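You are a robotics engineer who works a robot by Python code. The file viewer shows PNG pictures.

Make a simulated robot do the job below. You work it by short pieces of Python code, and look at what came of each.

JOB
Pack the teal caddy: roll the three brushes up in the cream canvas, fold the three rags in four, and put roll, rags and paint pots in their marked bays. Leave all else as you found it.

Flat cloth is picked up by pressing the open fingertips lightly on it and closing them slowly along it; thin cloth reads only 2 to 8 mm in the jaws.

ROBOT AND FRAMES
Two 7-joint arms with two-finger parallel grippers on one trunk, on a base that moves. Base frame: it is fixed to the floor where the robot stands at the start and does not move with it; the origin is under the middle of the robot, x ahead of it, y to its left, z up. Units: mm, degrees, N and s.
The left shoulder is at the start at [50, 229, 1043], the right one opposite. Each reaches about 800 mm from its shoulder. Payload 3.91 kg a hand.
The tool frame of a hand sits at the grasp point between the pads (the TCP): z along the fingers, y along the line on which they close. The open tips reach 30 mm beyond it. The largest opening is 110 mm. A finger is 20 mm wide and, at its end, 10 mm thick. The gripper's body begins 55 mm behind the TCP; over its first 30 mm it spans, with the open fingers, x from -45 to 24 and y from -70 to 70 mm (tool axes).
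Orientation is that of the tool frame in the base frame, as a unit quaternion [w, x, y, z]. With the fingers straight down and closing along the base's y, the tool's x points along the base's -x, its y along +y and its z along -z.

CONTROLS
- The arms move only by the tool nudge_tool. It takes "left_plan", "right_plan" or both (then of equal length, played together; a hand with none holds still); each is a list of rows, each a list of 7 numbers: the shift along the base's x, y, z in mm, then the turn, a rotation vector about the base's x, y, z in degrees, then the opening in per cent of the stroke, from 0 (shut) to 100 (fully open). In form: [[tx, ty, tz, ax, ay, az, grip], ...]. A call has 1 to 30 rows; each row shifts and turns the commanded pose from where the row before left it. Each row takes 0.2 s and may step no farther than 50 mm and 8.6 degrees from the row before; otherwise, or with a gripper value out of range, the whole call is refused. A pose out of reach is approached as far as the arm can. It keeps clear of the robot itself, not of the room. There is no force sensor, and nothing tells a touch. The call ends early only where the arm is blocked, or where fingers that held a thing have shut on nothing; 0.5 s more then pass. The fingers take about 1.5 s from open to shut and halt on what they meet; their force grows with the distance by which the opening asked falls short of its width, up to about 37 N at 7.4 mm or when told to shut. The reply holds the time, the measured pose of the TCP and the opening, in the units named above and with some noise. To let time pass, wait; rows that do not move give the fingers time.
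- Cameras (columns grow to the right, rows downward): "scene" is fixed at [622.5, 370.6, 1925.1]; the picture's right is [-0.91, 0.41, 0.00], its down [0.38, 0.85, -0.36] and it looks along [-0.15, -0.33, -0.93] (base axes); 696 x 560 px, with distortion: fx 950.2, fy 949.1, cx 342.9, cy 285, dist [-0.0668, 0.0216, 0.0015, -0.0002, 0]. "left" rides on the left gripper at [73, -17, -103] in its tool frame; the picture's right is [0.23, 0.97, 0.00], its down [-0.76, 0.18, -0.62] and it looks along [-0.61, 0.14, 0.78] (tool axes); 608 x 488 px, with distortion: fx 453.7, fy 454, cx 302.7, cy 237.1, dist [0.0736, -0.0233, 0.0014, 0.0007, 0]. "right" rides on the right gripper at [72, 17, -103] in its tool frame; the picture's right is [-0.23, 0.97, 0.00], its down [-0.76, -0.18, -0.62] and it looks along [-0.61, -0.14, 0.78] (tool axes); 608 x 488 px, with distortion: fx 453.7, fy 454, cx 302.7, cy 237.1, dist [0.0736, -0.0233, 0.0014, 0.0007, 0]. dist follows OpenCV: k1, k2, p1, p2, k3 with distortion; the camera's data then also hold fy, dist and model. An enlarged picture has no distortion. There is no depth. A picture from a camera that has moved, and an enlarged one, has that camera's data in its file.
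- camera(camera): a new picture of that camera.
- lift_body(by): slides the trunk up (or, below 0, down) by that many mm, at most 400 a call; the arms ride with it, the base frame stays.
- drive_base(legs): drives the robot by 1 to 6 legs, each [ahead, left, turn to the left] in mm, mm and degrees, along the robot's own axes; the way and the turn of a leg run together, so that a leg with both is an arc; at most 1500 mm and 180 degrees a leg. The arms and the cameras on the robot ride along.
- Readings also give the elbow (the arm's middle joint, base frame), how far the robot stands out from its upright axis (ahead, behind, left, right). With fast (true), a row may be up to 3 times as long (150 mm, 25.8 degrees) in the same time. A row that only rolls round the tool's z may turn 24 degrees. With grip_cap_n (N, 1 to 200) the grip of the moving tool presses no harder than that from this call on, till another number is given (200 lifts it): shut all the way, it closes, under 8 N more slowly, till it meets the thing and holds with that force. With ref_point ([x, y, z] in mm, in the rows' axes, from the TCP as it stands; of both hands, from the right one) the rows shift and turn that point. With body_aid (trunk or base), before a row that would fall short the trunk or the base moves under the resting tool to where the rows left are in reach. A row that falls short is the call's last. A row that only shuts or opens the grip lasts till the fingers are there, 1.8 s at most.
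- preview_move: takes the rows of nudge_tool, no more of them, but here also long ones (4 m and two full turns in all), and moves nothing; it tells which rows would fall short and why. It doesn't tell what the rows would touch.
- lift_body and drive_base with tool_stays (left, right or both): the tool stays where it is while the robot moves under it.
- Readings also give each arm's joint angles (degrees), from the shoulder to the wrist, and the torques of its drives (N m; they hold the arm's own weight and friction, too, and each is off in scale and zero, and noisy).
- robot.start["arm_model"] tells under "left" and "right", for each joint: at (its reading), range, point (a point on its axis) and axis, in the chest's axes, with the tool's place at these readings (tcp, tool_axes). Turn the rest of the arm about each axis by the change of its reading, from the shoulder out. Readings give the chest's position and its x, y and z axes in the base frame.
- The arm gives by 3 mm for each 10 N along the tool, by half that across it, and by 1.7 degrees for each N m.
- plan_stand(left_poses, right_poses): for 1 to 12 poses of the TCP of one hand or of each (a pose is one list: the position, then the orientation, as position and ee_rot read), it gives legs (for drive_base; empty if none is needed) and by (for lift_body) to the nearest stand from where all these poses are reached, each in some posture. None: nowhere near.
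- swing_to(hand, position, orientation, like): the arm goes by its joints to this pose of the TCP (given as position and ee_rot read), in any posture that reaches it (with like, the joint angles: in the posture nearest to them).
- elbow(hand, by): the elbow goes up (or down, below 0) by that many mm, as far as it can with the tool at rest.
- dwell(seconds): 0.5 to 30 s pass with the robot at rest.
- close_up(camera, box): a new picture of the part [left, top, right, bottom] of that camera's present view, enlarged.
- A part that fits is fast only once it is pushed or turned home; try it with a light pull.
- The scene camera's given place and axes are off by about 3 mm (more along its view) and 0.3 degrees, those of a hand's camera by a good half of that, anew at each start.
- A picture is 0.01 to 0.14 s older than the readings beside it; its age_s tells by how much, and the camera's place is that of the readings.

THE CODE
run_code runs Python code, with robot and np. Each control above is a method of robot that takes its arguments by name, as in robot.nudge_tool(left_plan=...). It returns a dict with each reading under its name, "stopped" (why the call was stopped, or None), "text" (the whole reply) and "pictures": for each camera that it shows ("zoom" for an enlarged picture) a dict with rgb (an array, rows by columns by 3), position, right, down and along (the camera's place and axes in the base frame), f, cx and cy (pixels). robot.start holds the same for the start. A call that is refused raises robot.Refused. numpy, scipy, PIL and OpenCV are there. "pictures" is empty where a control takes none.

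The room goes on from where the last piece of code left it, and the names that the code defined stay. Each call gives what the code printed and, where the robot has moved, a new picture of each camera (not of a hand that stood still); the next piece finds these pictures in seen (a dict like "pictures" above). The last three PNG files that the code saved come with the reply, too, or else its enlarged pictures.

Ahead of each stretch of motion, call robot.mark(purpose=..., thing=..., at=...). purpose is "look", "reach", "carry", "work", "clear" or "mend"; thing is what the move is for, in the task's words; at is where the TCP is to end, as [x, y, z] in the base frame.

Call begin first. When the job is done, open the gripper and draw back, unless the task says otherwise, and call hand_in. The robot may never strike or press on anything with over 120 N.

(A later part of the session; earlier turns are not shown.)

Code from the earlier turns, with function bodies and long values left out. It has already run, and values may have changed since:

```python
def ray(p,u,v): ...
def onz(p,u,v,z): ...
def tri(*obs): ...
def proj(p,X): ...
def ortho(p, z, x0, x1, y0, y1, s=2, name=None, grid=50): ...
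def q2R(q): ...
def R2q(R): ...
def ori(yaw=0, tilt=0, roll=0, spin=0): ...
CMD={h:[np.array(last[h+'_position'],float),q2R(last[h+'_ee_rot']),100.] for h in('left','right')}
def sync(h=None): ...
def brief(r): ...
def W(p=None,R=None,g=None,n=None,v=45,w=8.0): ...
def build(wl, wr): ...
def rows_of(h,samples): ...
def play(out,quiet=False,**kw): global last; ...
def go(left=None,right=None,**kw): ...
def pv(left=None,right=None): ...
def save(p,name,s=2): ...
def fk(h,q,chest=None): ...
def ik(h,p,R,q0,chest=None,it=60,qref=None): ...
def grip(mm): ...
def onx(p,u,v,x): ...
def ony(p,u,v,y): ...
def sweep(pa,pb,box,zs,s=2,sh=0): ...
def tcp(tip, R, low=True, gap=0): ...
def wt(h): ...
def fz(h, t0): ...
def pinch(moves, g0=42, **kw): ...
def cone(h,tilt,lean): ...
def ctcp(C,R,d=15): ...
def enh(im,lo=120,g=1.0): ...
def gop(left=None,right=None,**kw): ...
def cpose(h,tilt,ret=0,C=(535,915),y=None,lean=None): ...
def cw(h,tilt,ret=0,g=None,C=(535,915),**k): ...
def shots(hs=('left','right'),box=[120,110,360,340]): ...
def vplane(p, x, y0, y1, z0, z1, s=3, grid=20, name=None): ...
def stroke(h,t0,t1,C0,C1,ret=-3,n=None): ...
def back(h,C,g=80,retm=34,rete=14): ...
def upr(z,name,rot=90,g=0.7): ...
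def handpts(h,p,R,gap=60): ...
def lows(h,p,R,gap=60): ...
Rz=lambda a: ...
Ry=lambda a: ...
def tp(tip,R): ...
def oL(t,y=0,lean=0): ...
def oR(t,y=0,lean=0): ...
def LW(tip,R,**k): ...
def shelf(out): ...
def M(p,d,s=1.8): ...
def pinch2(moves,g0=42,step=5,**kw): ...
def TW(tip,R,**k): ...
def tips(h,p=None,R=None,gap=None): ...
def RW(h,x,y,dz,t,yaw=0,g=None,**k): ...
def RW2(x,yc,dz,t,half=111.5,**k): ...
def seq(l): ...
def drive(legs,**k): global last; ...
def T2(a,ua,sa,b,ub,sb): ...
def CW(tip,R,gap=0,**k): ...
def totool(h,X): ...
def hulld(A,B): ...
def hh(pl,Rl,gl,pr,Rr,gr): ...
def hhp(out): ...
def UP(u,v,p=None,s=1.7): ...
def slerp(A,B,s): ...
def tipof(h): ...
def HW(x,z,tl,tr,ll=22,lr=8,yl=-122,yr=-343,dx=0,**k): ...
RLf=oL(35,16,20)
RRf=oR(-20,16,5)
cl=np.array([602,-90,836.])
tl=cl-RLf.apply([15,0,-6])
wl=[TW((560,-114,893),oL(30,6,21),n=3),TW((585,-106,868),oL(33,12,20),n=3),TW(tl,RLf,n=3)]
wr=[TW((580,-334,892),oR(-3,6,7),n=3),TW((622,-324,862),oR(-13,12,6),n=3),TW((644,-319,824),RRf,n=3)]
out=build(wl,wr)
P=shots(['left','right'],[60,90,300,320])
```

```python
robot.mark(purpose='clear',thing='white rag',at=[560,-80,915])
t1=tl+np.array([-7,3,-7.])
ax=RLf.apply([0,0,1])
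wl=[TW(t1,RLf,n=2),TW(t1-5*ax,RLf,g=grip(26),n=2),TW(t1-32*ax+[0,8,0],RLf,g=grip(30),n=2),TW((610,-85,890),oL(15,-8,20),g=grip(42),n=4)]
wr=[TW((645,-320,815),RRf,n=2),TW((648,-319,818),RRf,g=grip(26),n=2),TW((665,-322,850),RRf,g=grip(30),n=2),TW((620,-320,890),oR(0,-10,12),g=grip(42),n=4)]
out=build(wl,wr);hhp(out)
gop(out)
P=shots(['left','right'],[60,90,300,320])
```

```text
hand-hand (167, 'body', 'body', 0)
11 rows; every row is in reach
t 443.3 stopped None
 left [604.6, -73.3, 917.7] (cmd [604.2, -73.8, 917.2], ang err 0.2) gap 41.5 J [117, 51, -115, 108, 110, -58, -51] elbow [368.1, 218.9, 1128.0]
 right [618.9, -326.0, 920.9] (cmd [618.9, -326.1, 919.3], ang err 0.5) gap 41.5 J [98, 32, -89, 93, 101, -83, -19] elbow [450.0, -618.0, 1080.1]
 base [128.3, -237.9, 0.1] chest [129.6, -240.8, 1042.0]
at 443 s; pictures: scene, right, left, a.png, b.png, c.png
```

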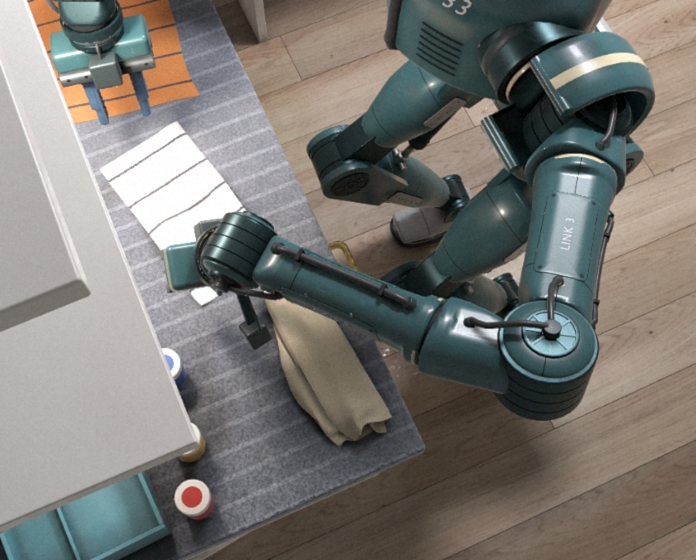

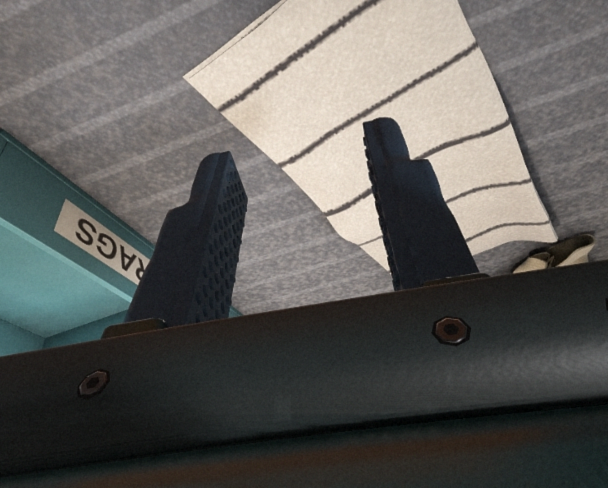

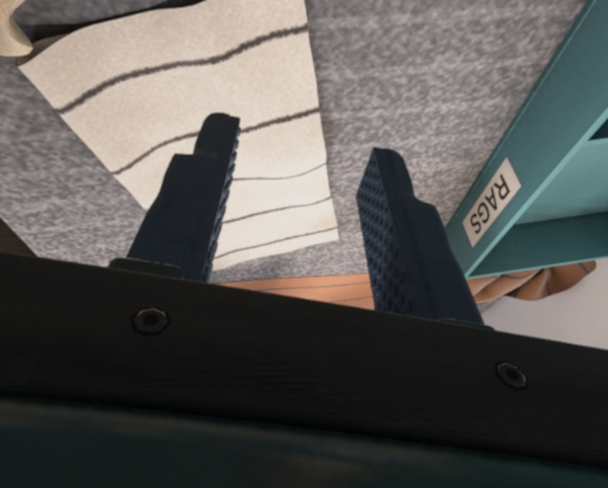

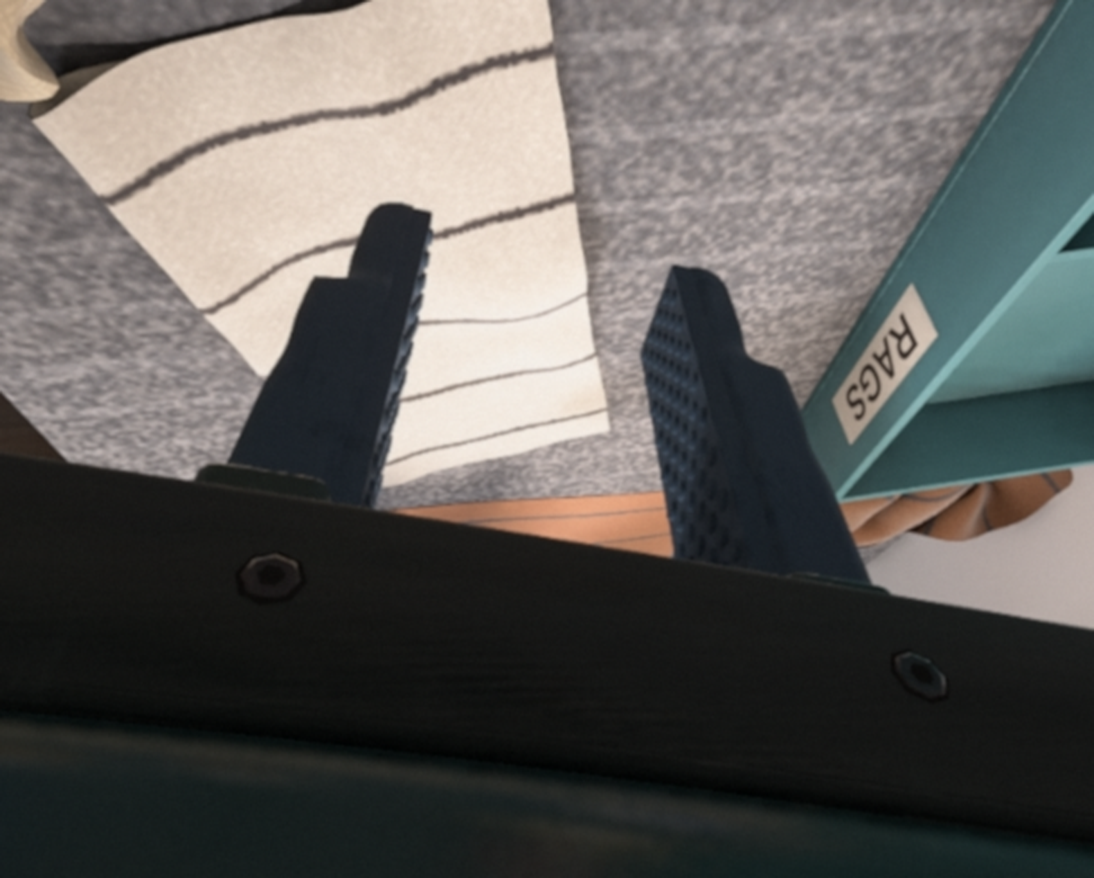

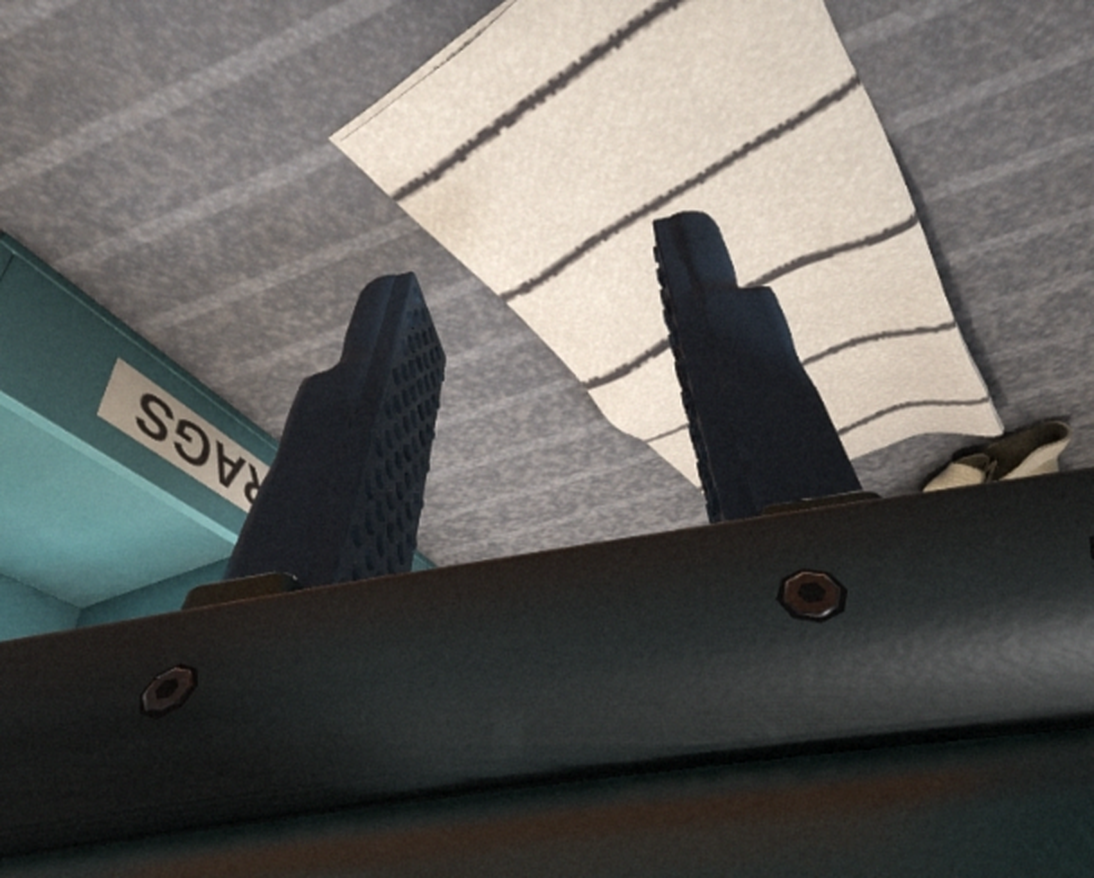

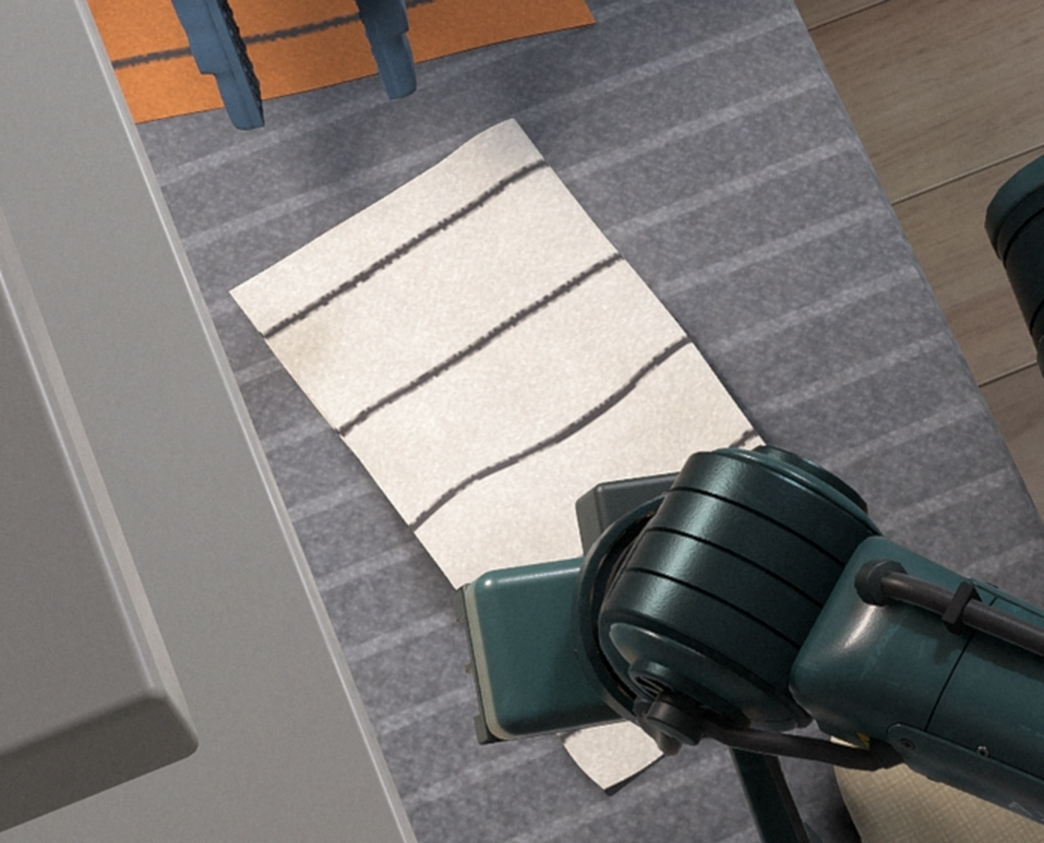

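```python
M(P['z'],{'mid far':(412,528,812),'mid near':(690,340,807),'R fold':(512,119,805),'R corner':(230,291,803),'L corner':(608,790,808)},1.5)
M(P['right'],{'mid far':(587,386,810),'mid near':(916,219,805),'R corner':(330,137,801),'L fold':(1002,430,806)})
M(P['left'],{'mid far':(587,294,813),'L fold':(33,119,808),'R corner':(608,431,804),'s2 far':(574,197,808),'s2 near':(203,313,808)})
print(T2(P['z'],(412,528),1.5,P['right'],(587,386),1.8),T2(P['left'],(587,294),1.8,P['right'],(587,386),1.8))
zl=robot.close_up(camera='left',box=[230,60,400,230])['pictures']['zoom'];save(zl,'a.png',1.4)
zr=robot.close_up(camera='right',box=[270,150,420,290])['pictures']['zoom'];save(zr,'b.png',1.4)
```

```text
mid far [ 648.4 -185.7  812. ]
mid near [ 531.1 -217.7  807. ]
R fold [ 558.  -331.5  805. ]
R corner [ 677.3 -306.8  803. ]
L corner [620.2 -67.3 808. ]
mid far [ 646.8 -203.4  810. ]
mid near [ 532.3 -224.1  805. ]
R corner [ 677.3 -318.9  801. ]
L fold [ 507.8 -100.6  806. ]
mid far [ 647.  -186.9  813. ]
L fold [ 505.8 -109.7  808. ]
R corner [ 674.4 -306.2  804. ]
s2 far [ 638.8 -145.9  808. ]
s2 near [ 522.  -185.3  808. ]
(array([ 649.3, -192.1,  799.5]), [0.7, 0.7]) (array([ 649.3, -197.4,  804.7]), [0.8, 0.8])
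at 443 s; pictures: a.png, b.png
```

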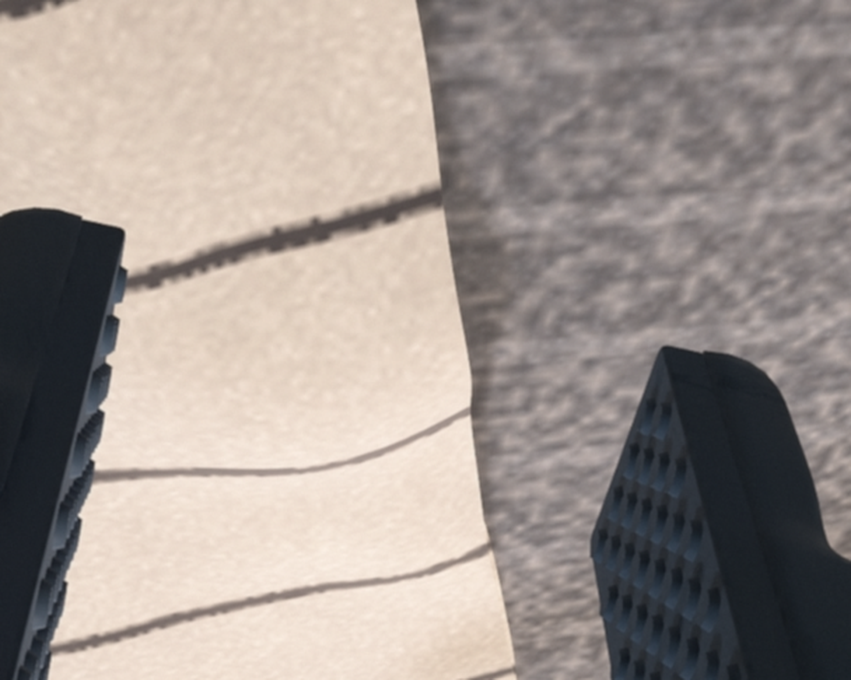

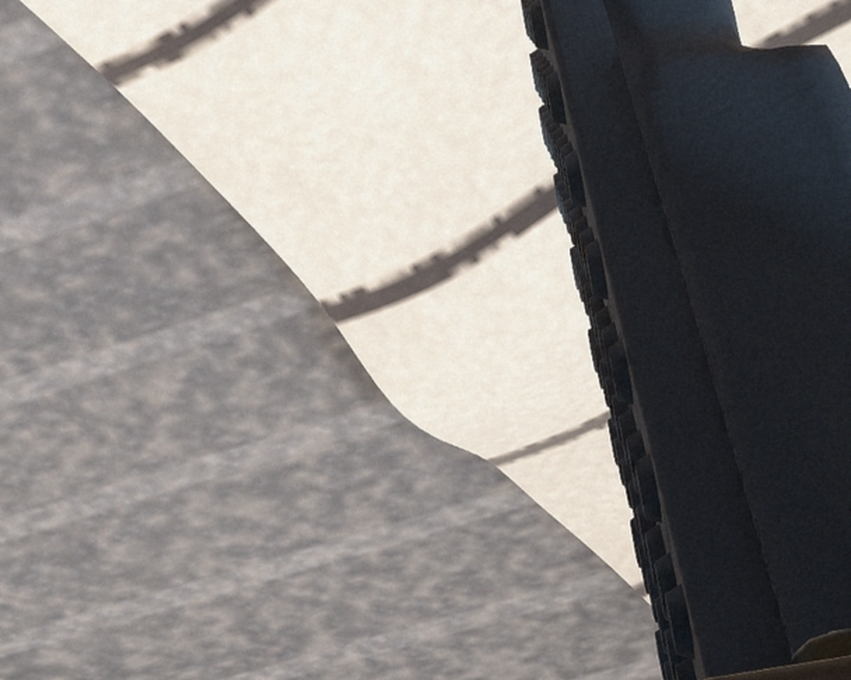

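```python
yw=-74.5
RL,RR=oL(0,yw,18),oR(0,yw,20)
gl=np.array([625,-200.5,801.5]);gr=np.array([545,-223.5,799])
U=np.array([0,0,1.])
wl=[CW((640,-150,872),oL(5,-45,20),g=grip(54)),CW(gl+36*U,RL),CW(gl+10*U,RL,n=1),CW(gl,RL,n=2)]
wr=[CW((560,-285,872),oR(0,-45,18),g=grip(48)),CW(gr+36*U,RR),CW(gr+10*U,RR,n=1),CW(gr,RR,n=2)]
out=build(wl,wr);hhp(out);shelf(out)
print({k:v[v[:,2].argmin()].round() for k,v in handpts('left',*out['left'][-1][:2],54).items()})
robot.mark(purpose='reach',thing='white rag',at=wl[-1]['p'].round().tolist())
gop(out,grip_cap_n=200)
P=shots(['left','right'],[60,90,300,320])
```

```text
hand-hand (50, 'body', 'body', 8)
left shelf clearance 90
right shelf clearance 86
{'body': array([ 654., -120.,  878.]), 'cam': array([ 740., -132.,  895.]), 'fing': array([ 627., -172.,  802.]), 'wrist': array([ 724., -173.,  960.])}
12 rows; every row is in reach
t 446.1 stopped None
 left [633.8, -197.9, 835.7] (cmd [633.9, -198.0, 833.1], ang err 0.3) gap 54.1 J [97, 11, -109, 63, 121, -86, -117] elbow [486.1, 28.8, 1072.8]
 right [535.0, -225.8, 832.2] (cmd [535.1, -226.2, 830.6], ang err 0.1) gap 47.6 J [96, 16, -102, 113, 71, -76, 84] elbow [480.9, -538.1, 1069.1]
 base [128.3, -237.9, 0.1] chest [129.1, -240.9, 1041.5]
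at 446 s; pictures: scene, right, left, a.png, b.png, c.png
```

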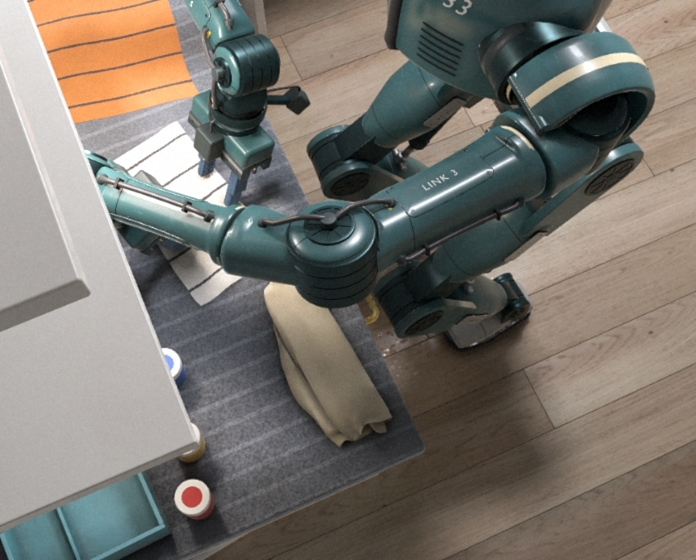

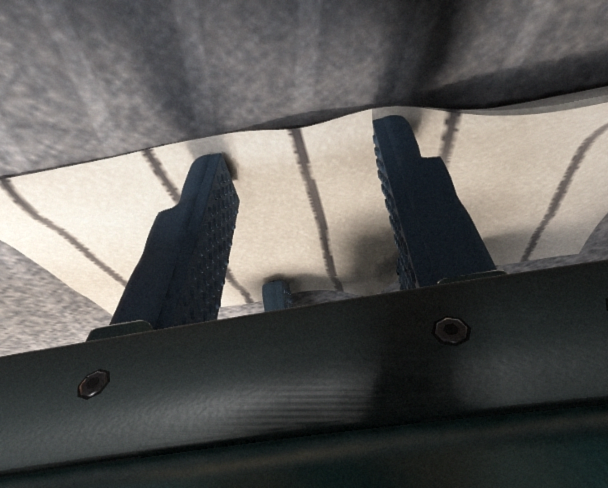

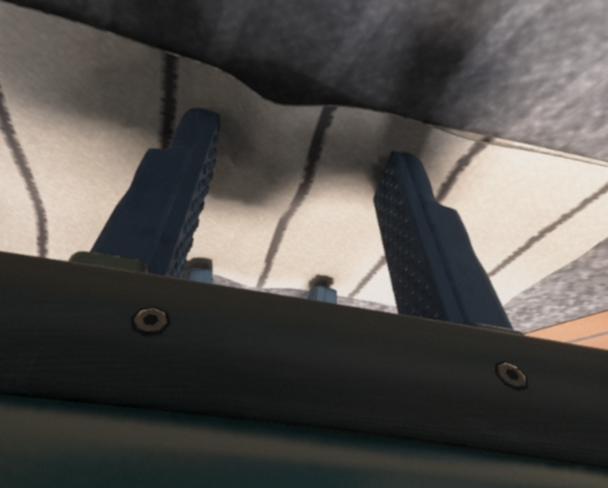

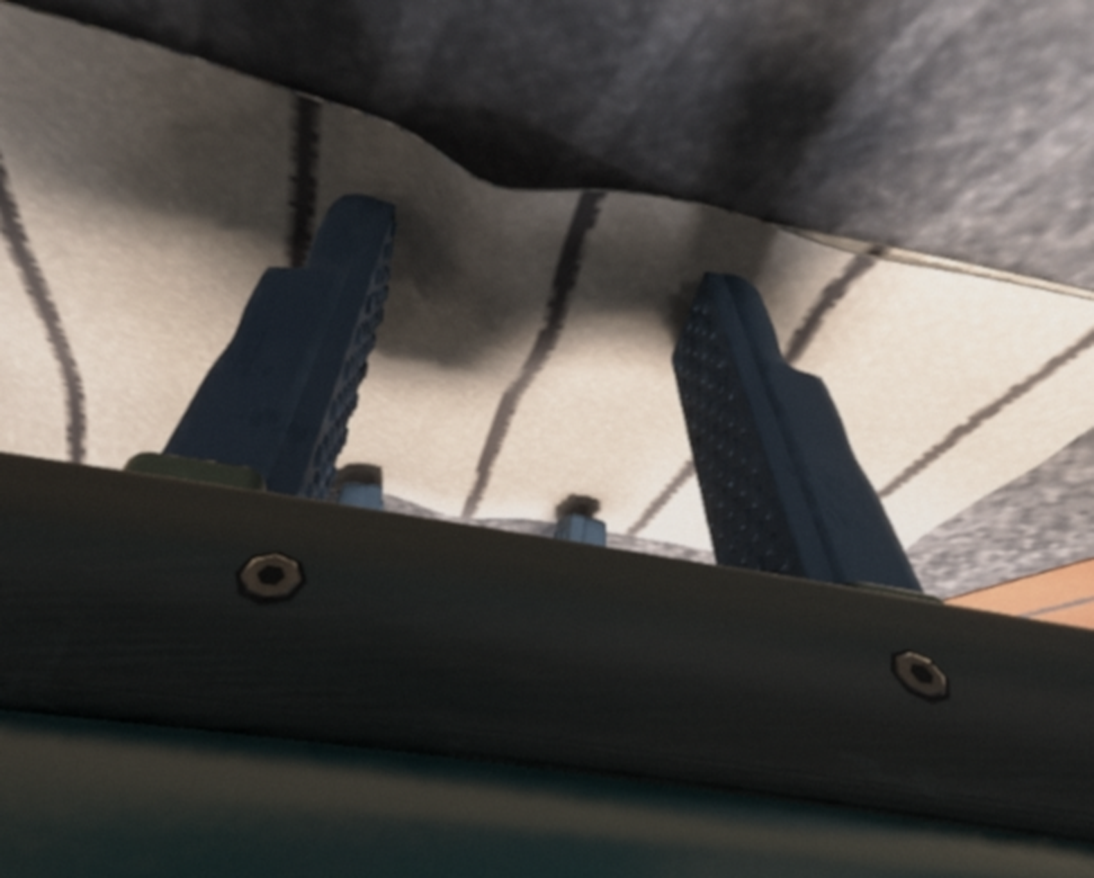

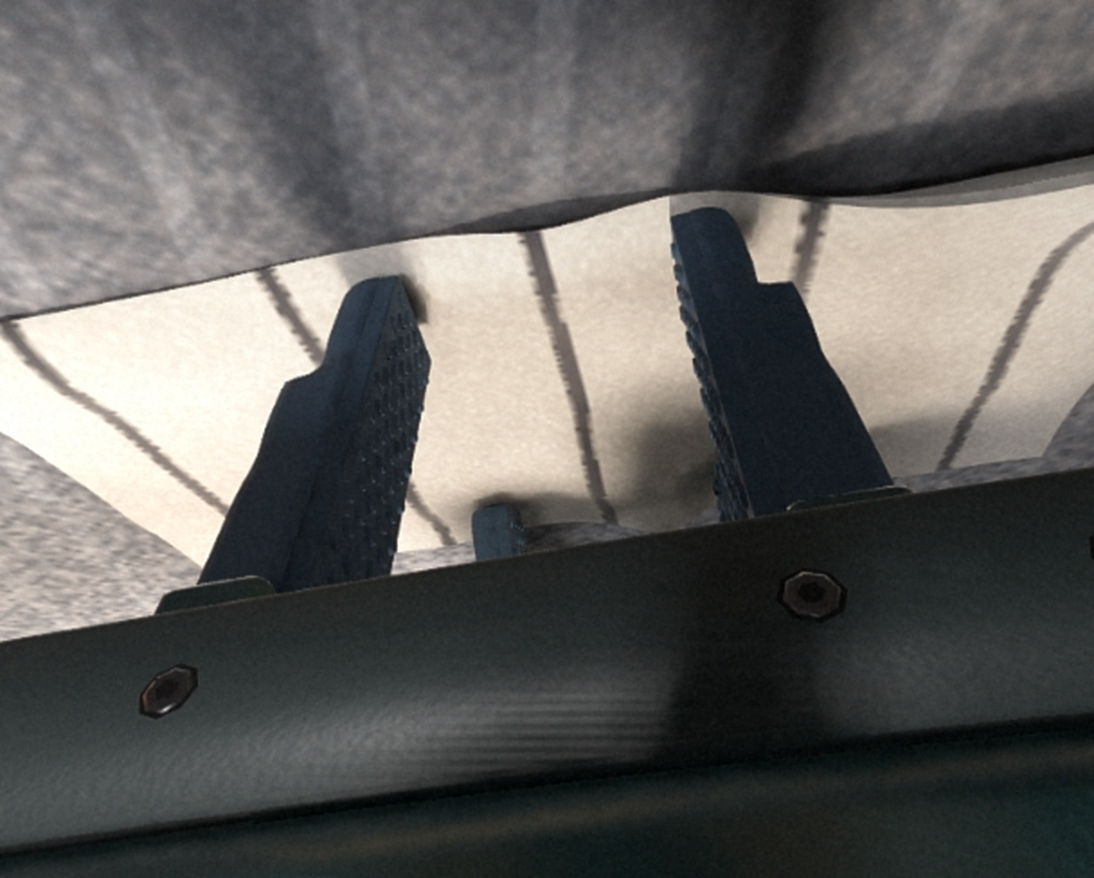

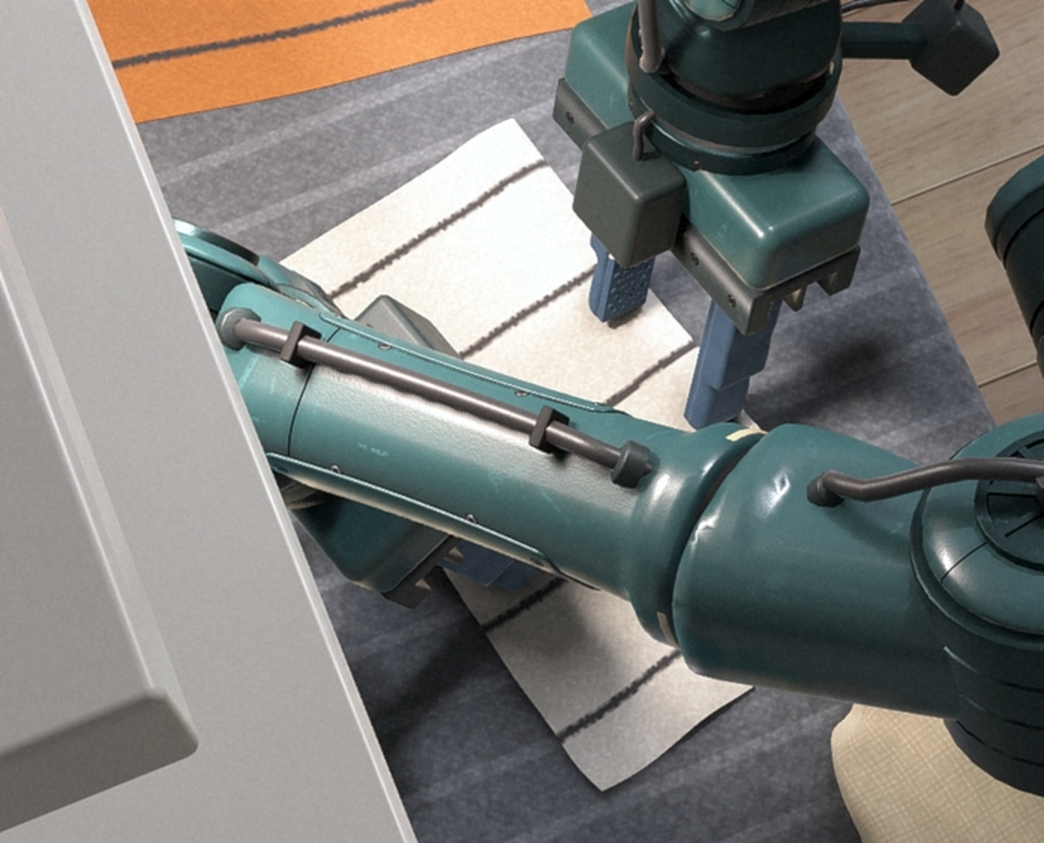

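```python
def pinch3(moves,n=9,**kw):
    out={}
    for h,d in moves.items():
        p,R,g0=CMD[h];g0*=1.102;d=np.array(d,float)
        gs=list(np.linspace(g0,10,n+1)[1:])+[0,0];N=len(gs)
        out[h]=[(p+d*(i+1)/N,R,grip(g)) for i,g in enumerate(gs)]
    return play(out,**kw)
robot.mark(purpose='work',thing='white rag',at=CMD['left'][0].round().tolist())
pinch3({'left':(7,2,0),'right':(0,0,-1)},n=7)
P=shots(['left','right'],[60,90,300,320])
```

```text
t 454.7 stopped None
 left [640.3, -196.1, 835.6] (cmd [640.9, -196.0, 833.1], ang err 0.3) gap 2.4 J [97, 10, -108, 61, 120, -87, -118] elbow [485.9, 27.0, 1069.9]
 right [534.8, -225.6, 831.8] (cmd [535.1, -226.2, 829.6], ang err 0.4) gap 0.0 J [96, 17, -102, 113, 71, -76, 84] elbow [481.0, -538.9, 1067.9]
 base [128.3, -237.9, 0.1] chest [129.0, -240.8, 1041.4]
at 455 s; pictures: scene, right, left, a.png, b.png, c.png
```

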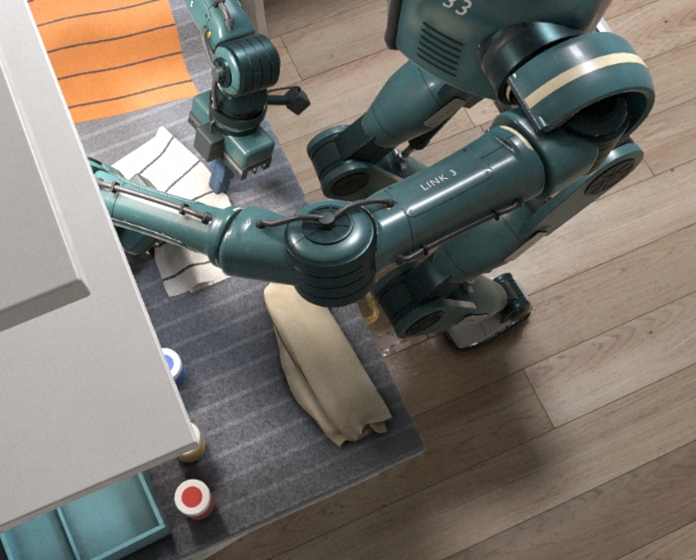

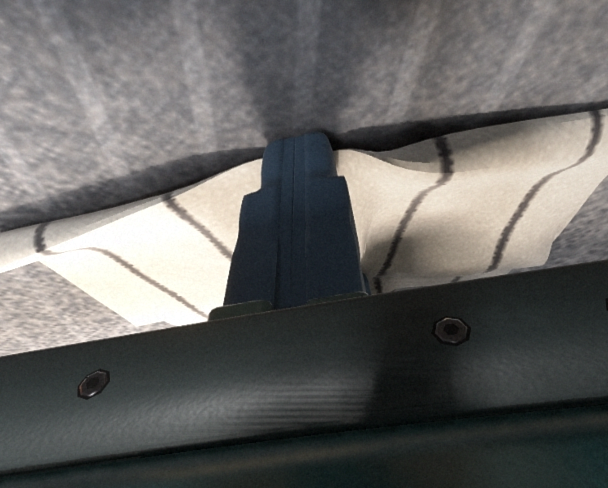

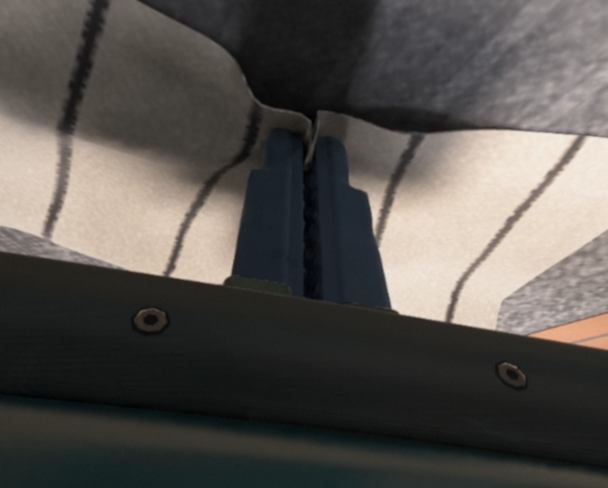

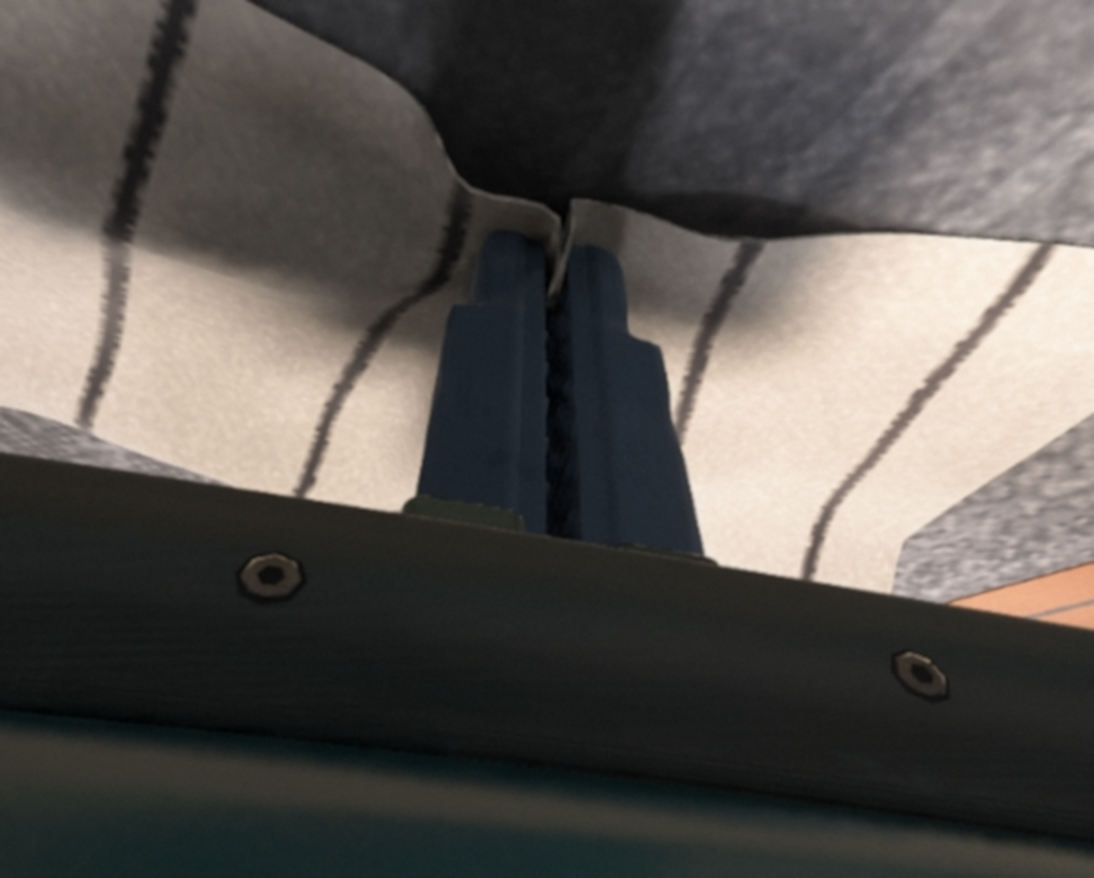

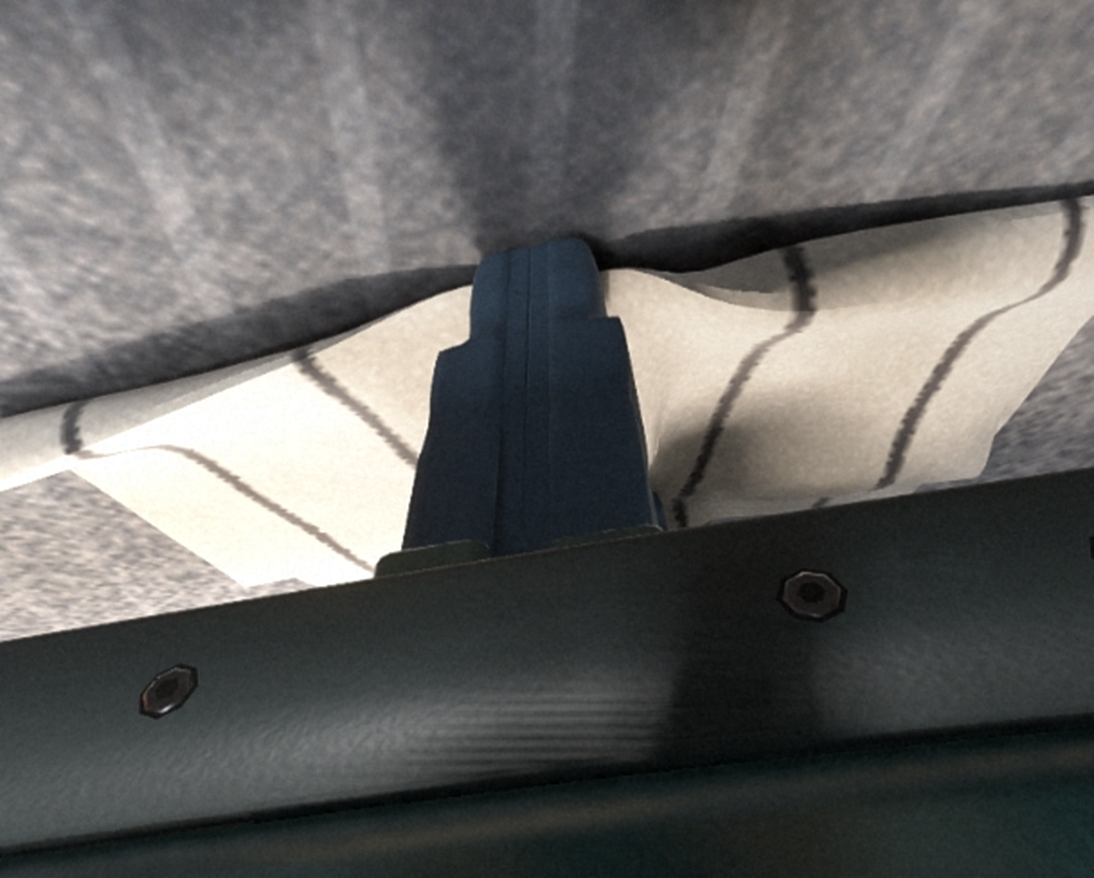

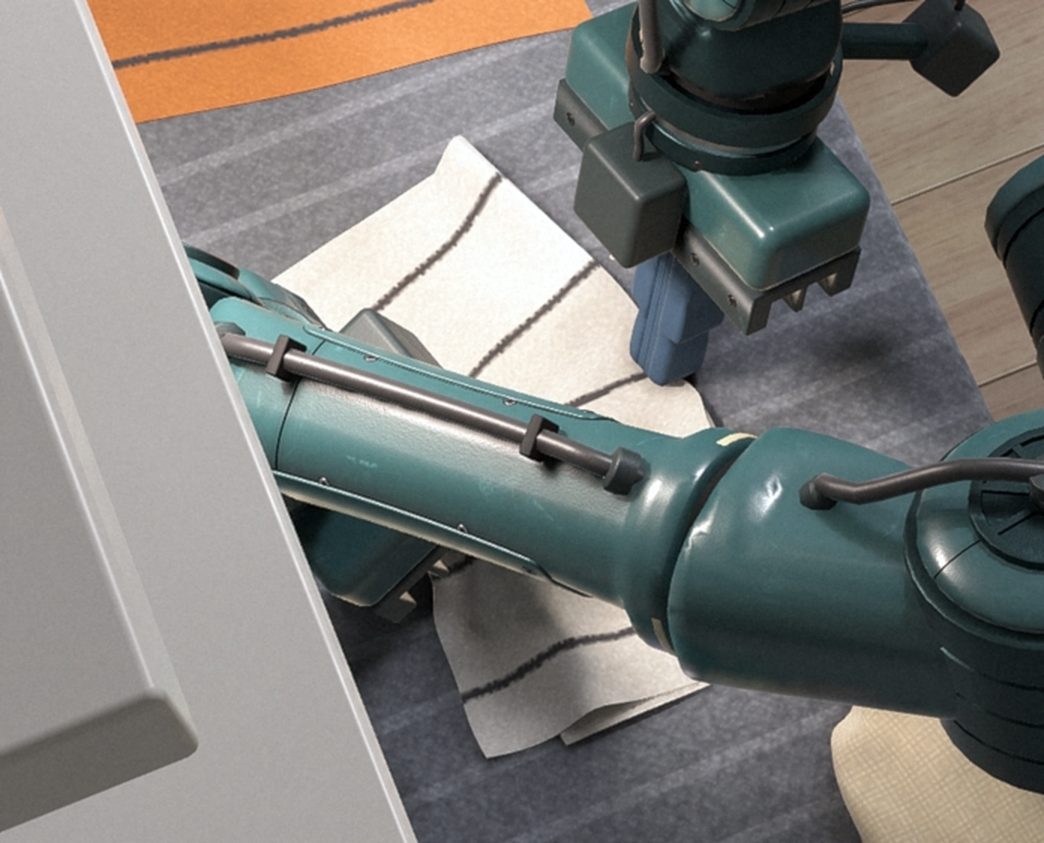

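```python
robot.mark(purpose='mend',thing='white rag',at=[618,-202,834])
f=np.array([0.964,0.267,0]);
gl1=gl-16*f+0.7*U
wl=[CW(gl+6*f+0.7*U,RL,n=1),CW(gl-2*f+0.7*U,RL,g=grip(54),n=6),CW(gl1,RL,n=4),CW(gl1+18*U+2*f,RL,n=2)]
wr=[CW(gr+14*U-3*f,RR,n=1),CW(gr+20*U-5*f,RR,g=grip(56),n=6),W(n=4),W(n=2)]
gop(wl,wr)
P=shots(['left','right'],[60,90,300,320])
```

```text
13 rows; every row is in reach
t 457.7 stopped None
 left [620.5, -201.3, 851.3] (cmd [620.4, -201.8, 851.8], ang err 0.3) gap 54.1 J [99, 12, -108, 68, 121, -86, -114] elbow [483.1, 37.0, 1084.9]
 right [530.7, -227.4, 852.4] (cmd [530.3, -227.6, 850.6], ang err 0.4) gap 55.8 J [98, 17, -100, 114, 73, -78, 84] elbow [480.1, -543.0, 1079.1]
 base [128.3, -237.9, 0.1] chest [129.5, -240.7, 1042.9]
at 458 s; pictures: scene, right, left, a.png, b.png, c.png
```

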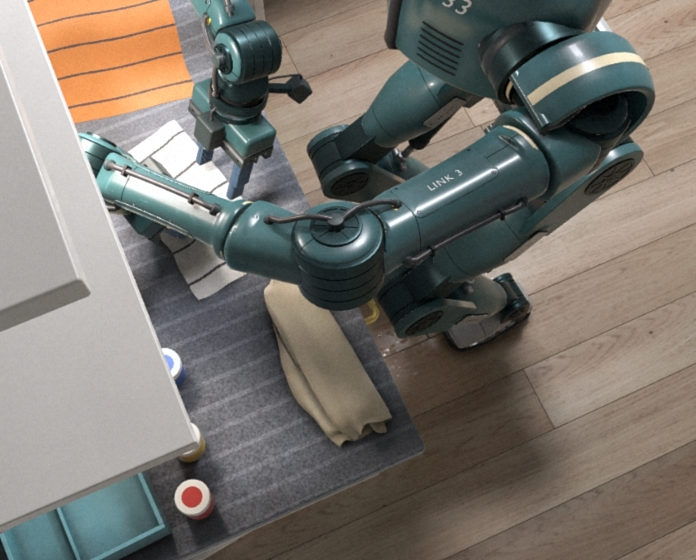

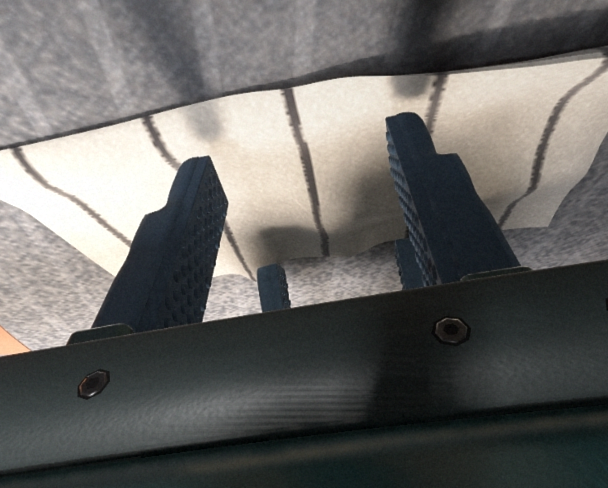

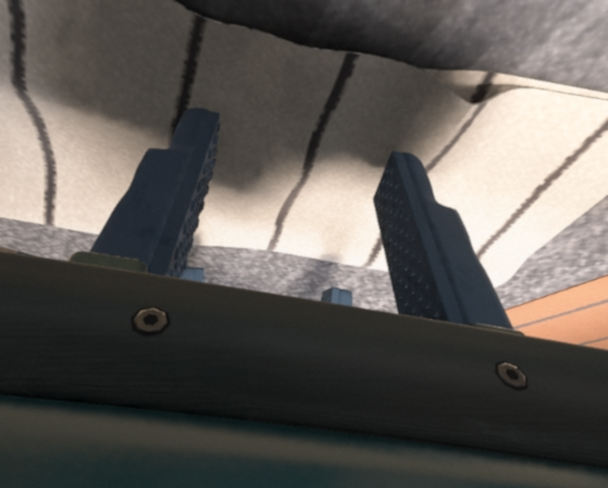

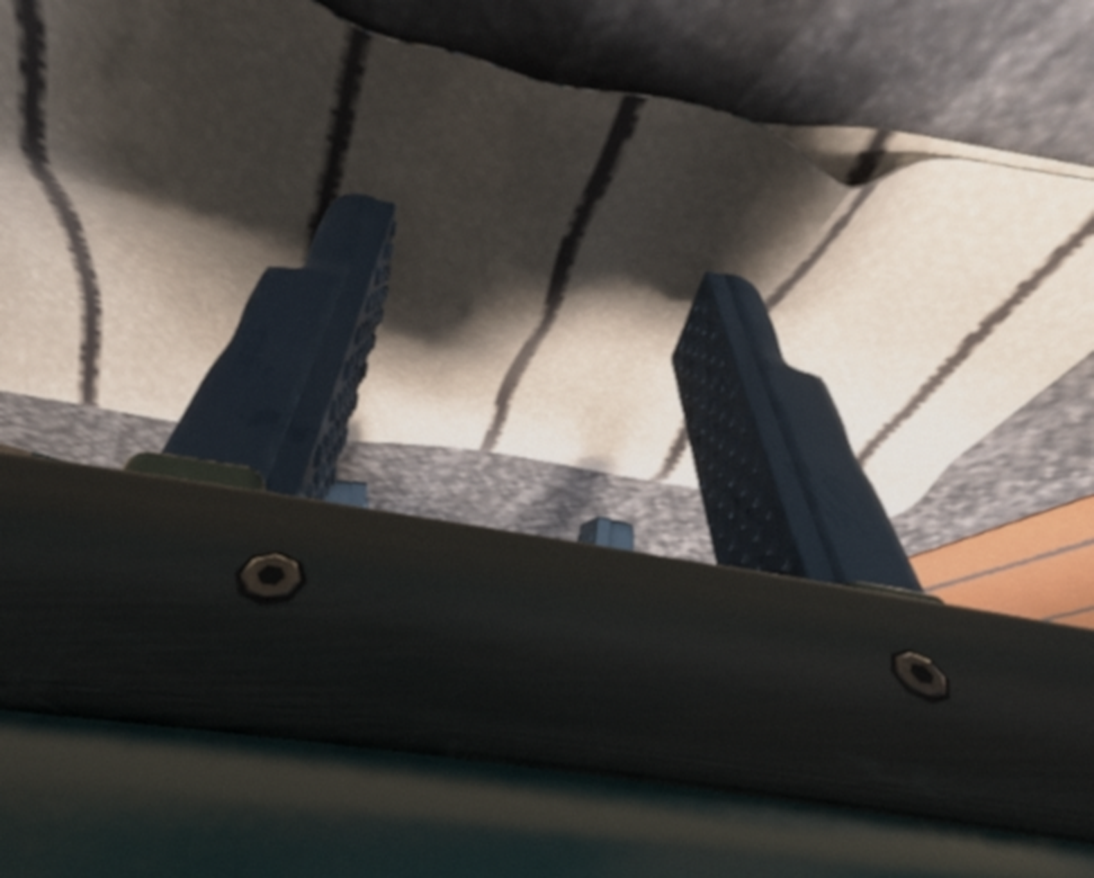

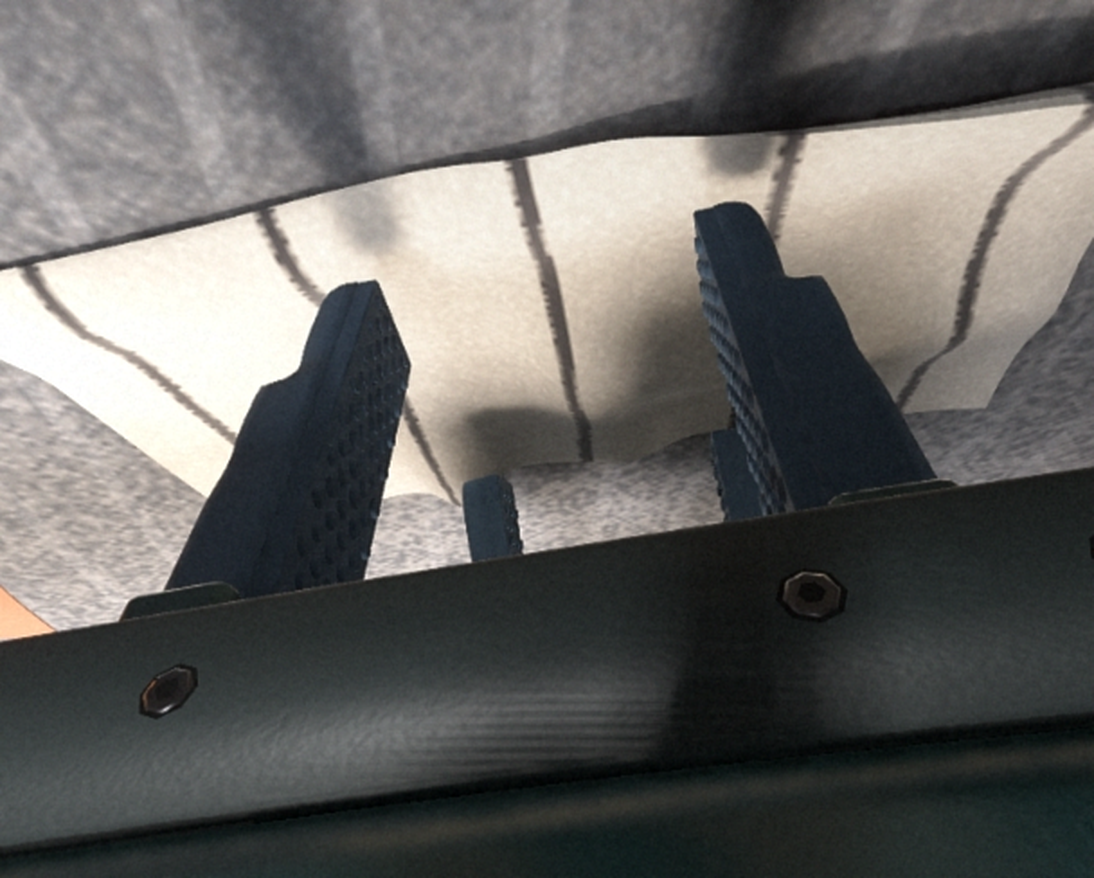

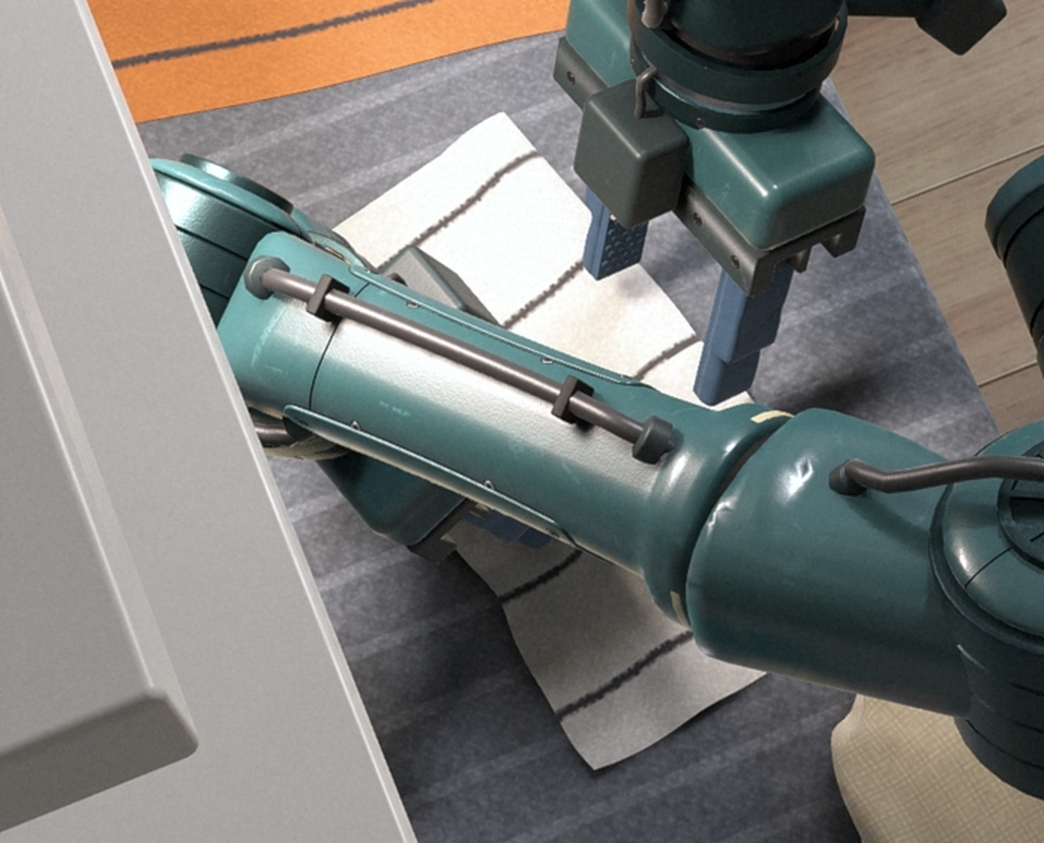

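```python
M(P['left'],{'mid':(635,97,806),'s2':(358,32,806),'lower s4':(885,130,803),'top s4':(872,182,812),'lower0':(770,124,803),'low5':(1090,168,803)})
M(P['right'],{'mid':(515,159,804),'s4':(262,209,804),'s2':(795,133,804)})
zl=robot.close_up(camera='left',box=[150,0,520,130])['pictures']['zoom'];upr(zl,'a.png',180,0.5)
ortho(P['left'],805,500,700,-330,-70,4,'b.png',grid=25)
```

```text
mid [ 643.4 -202.9  806. ]
s2 [ 630.7 -159.6  806. ]
lower s4 [ 657.4 -243.9  803. ]
top s4 [ 653.2 -243.6  812. ]
lower0 [ 648.8 -226.6  803. ]
low5 [ 668.6 -279.   803. ]
mid [ 527.7 -228.5  804. ]
s4 [ 539.1 -275.9  804. ]
s2 [ 522.9 -177.4  804. ]
at 458 s; pictures: a.png, b.png
```

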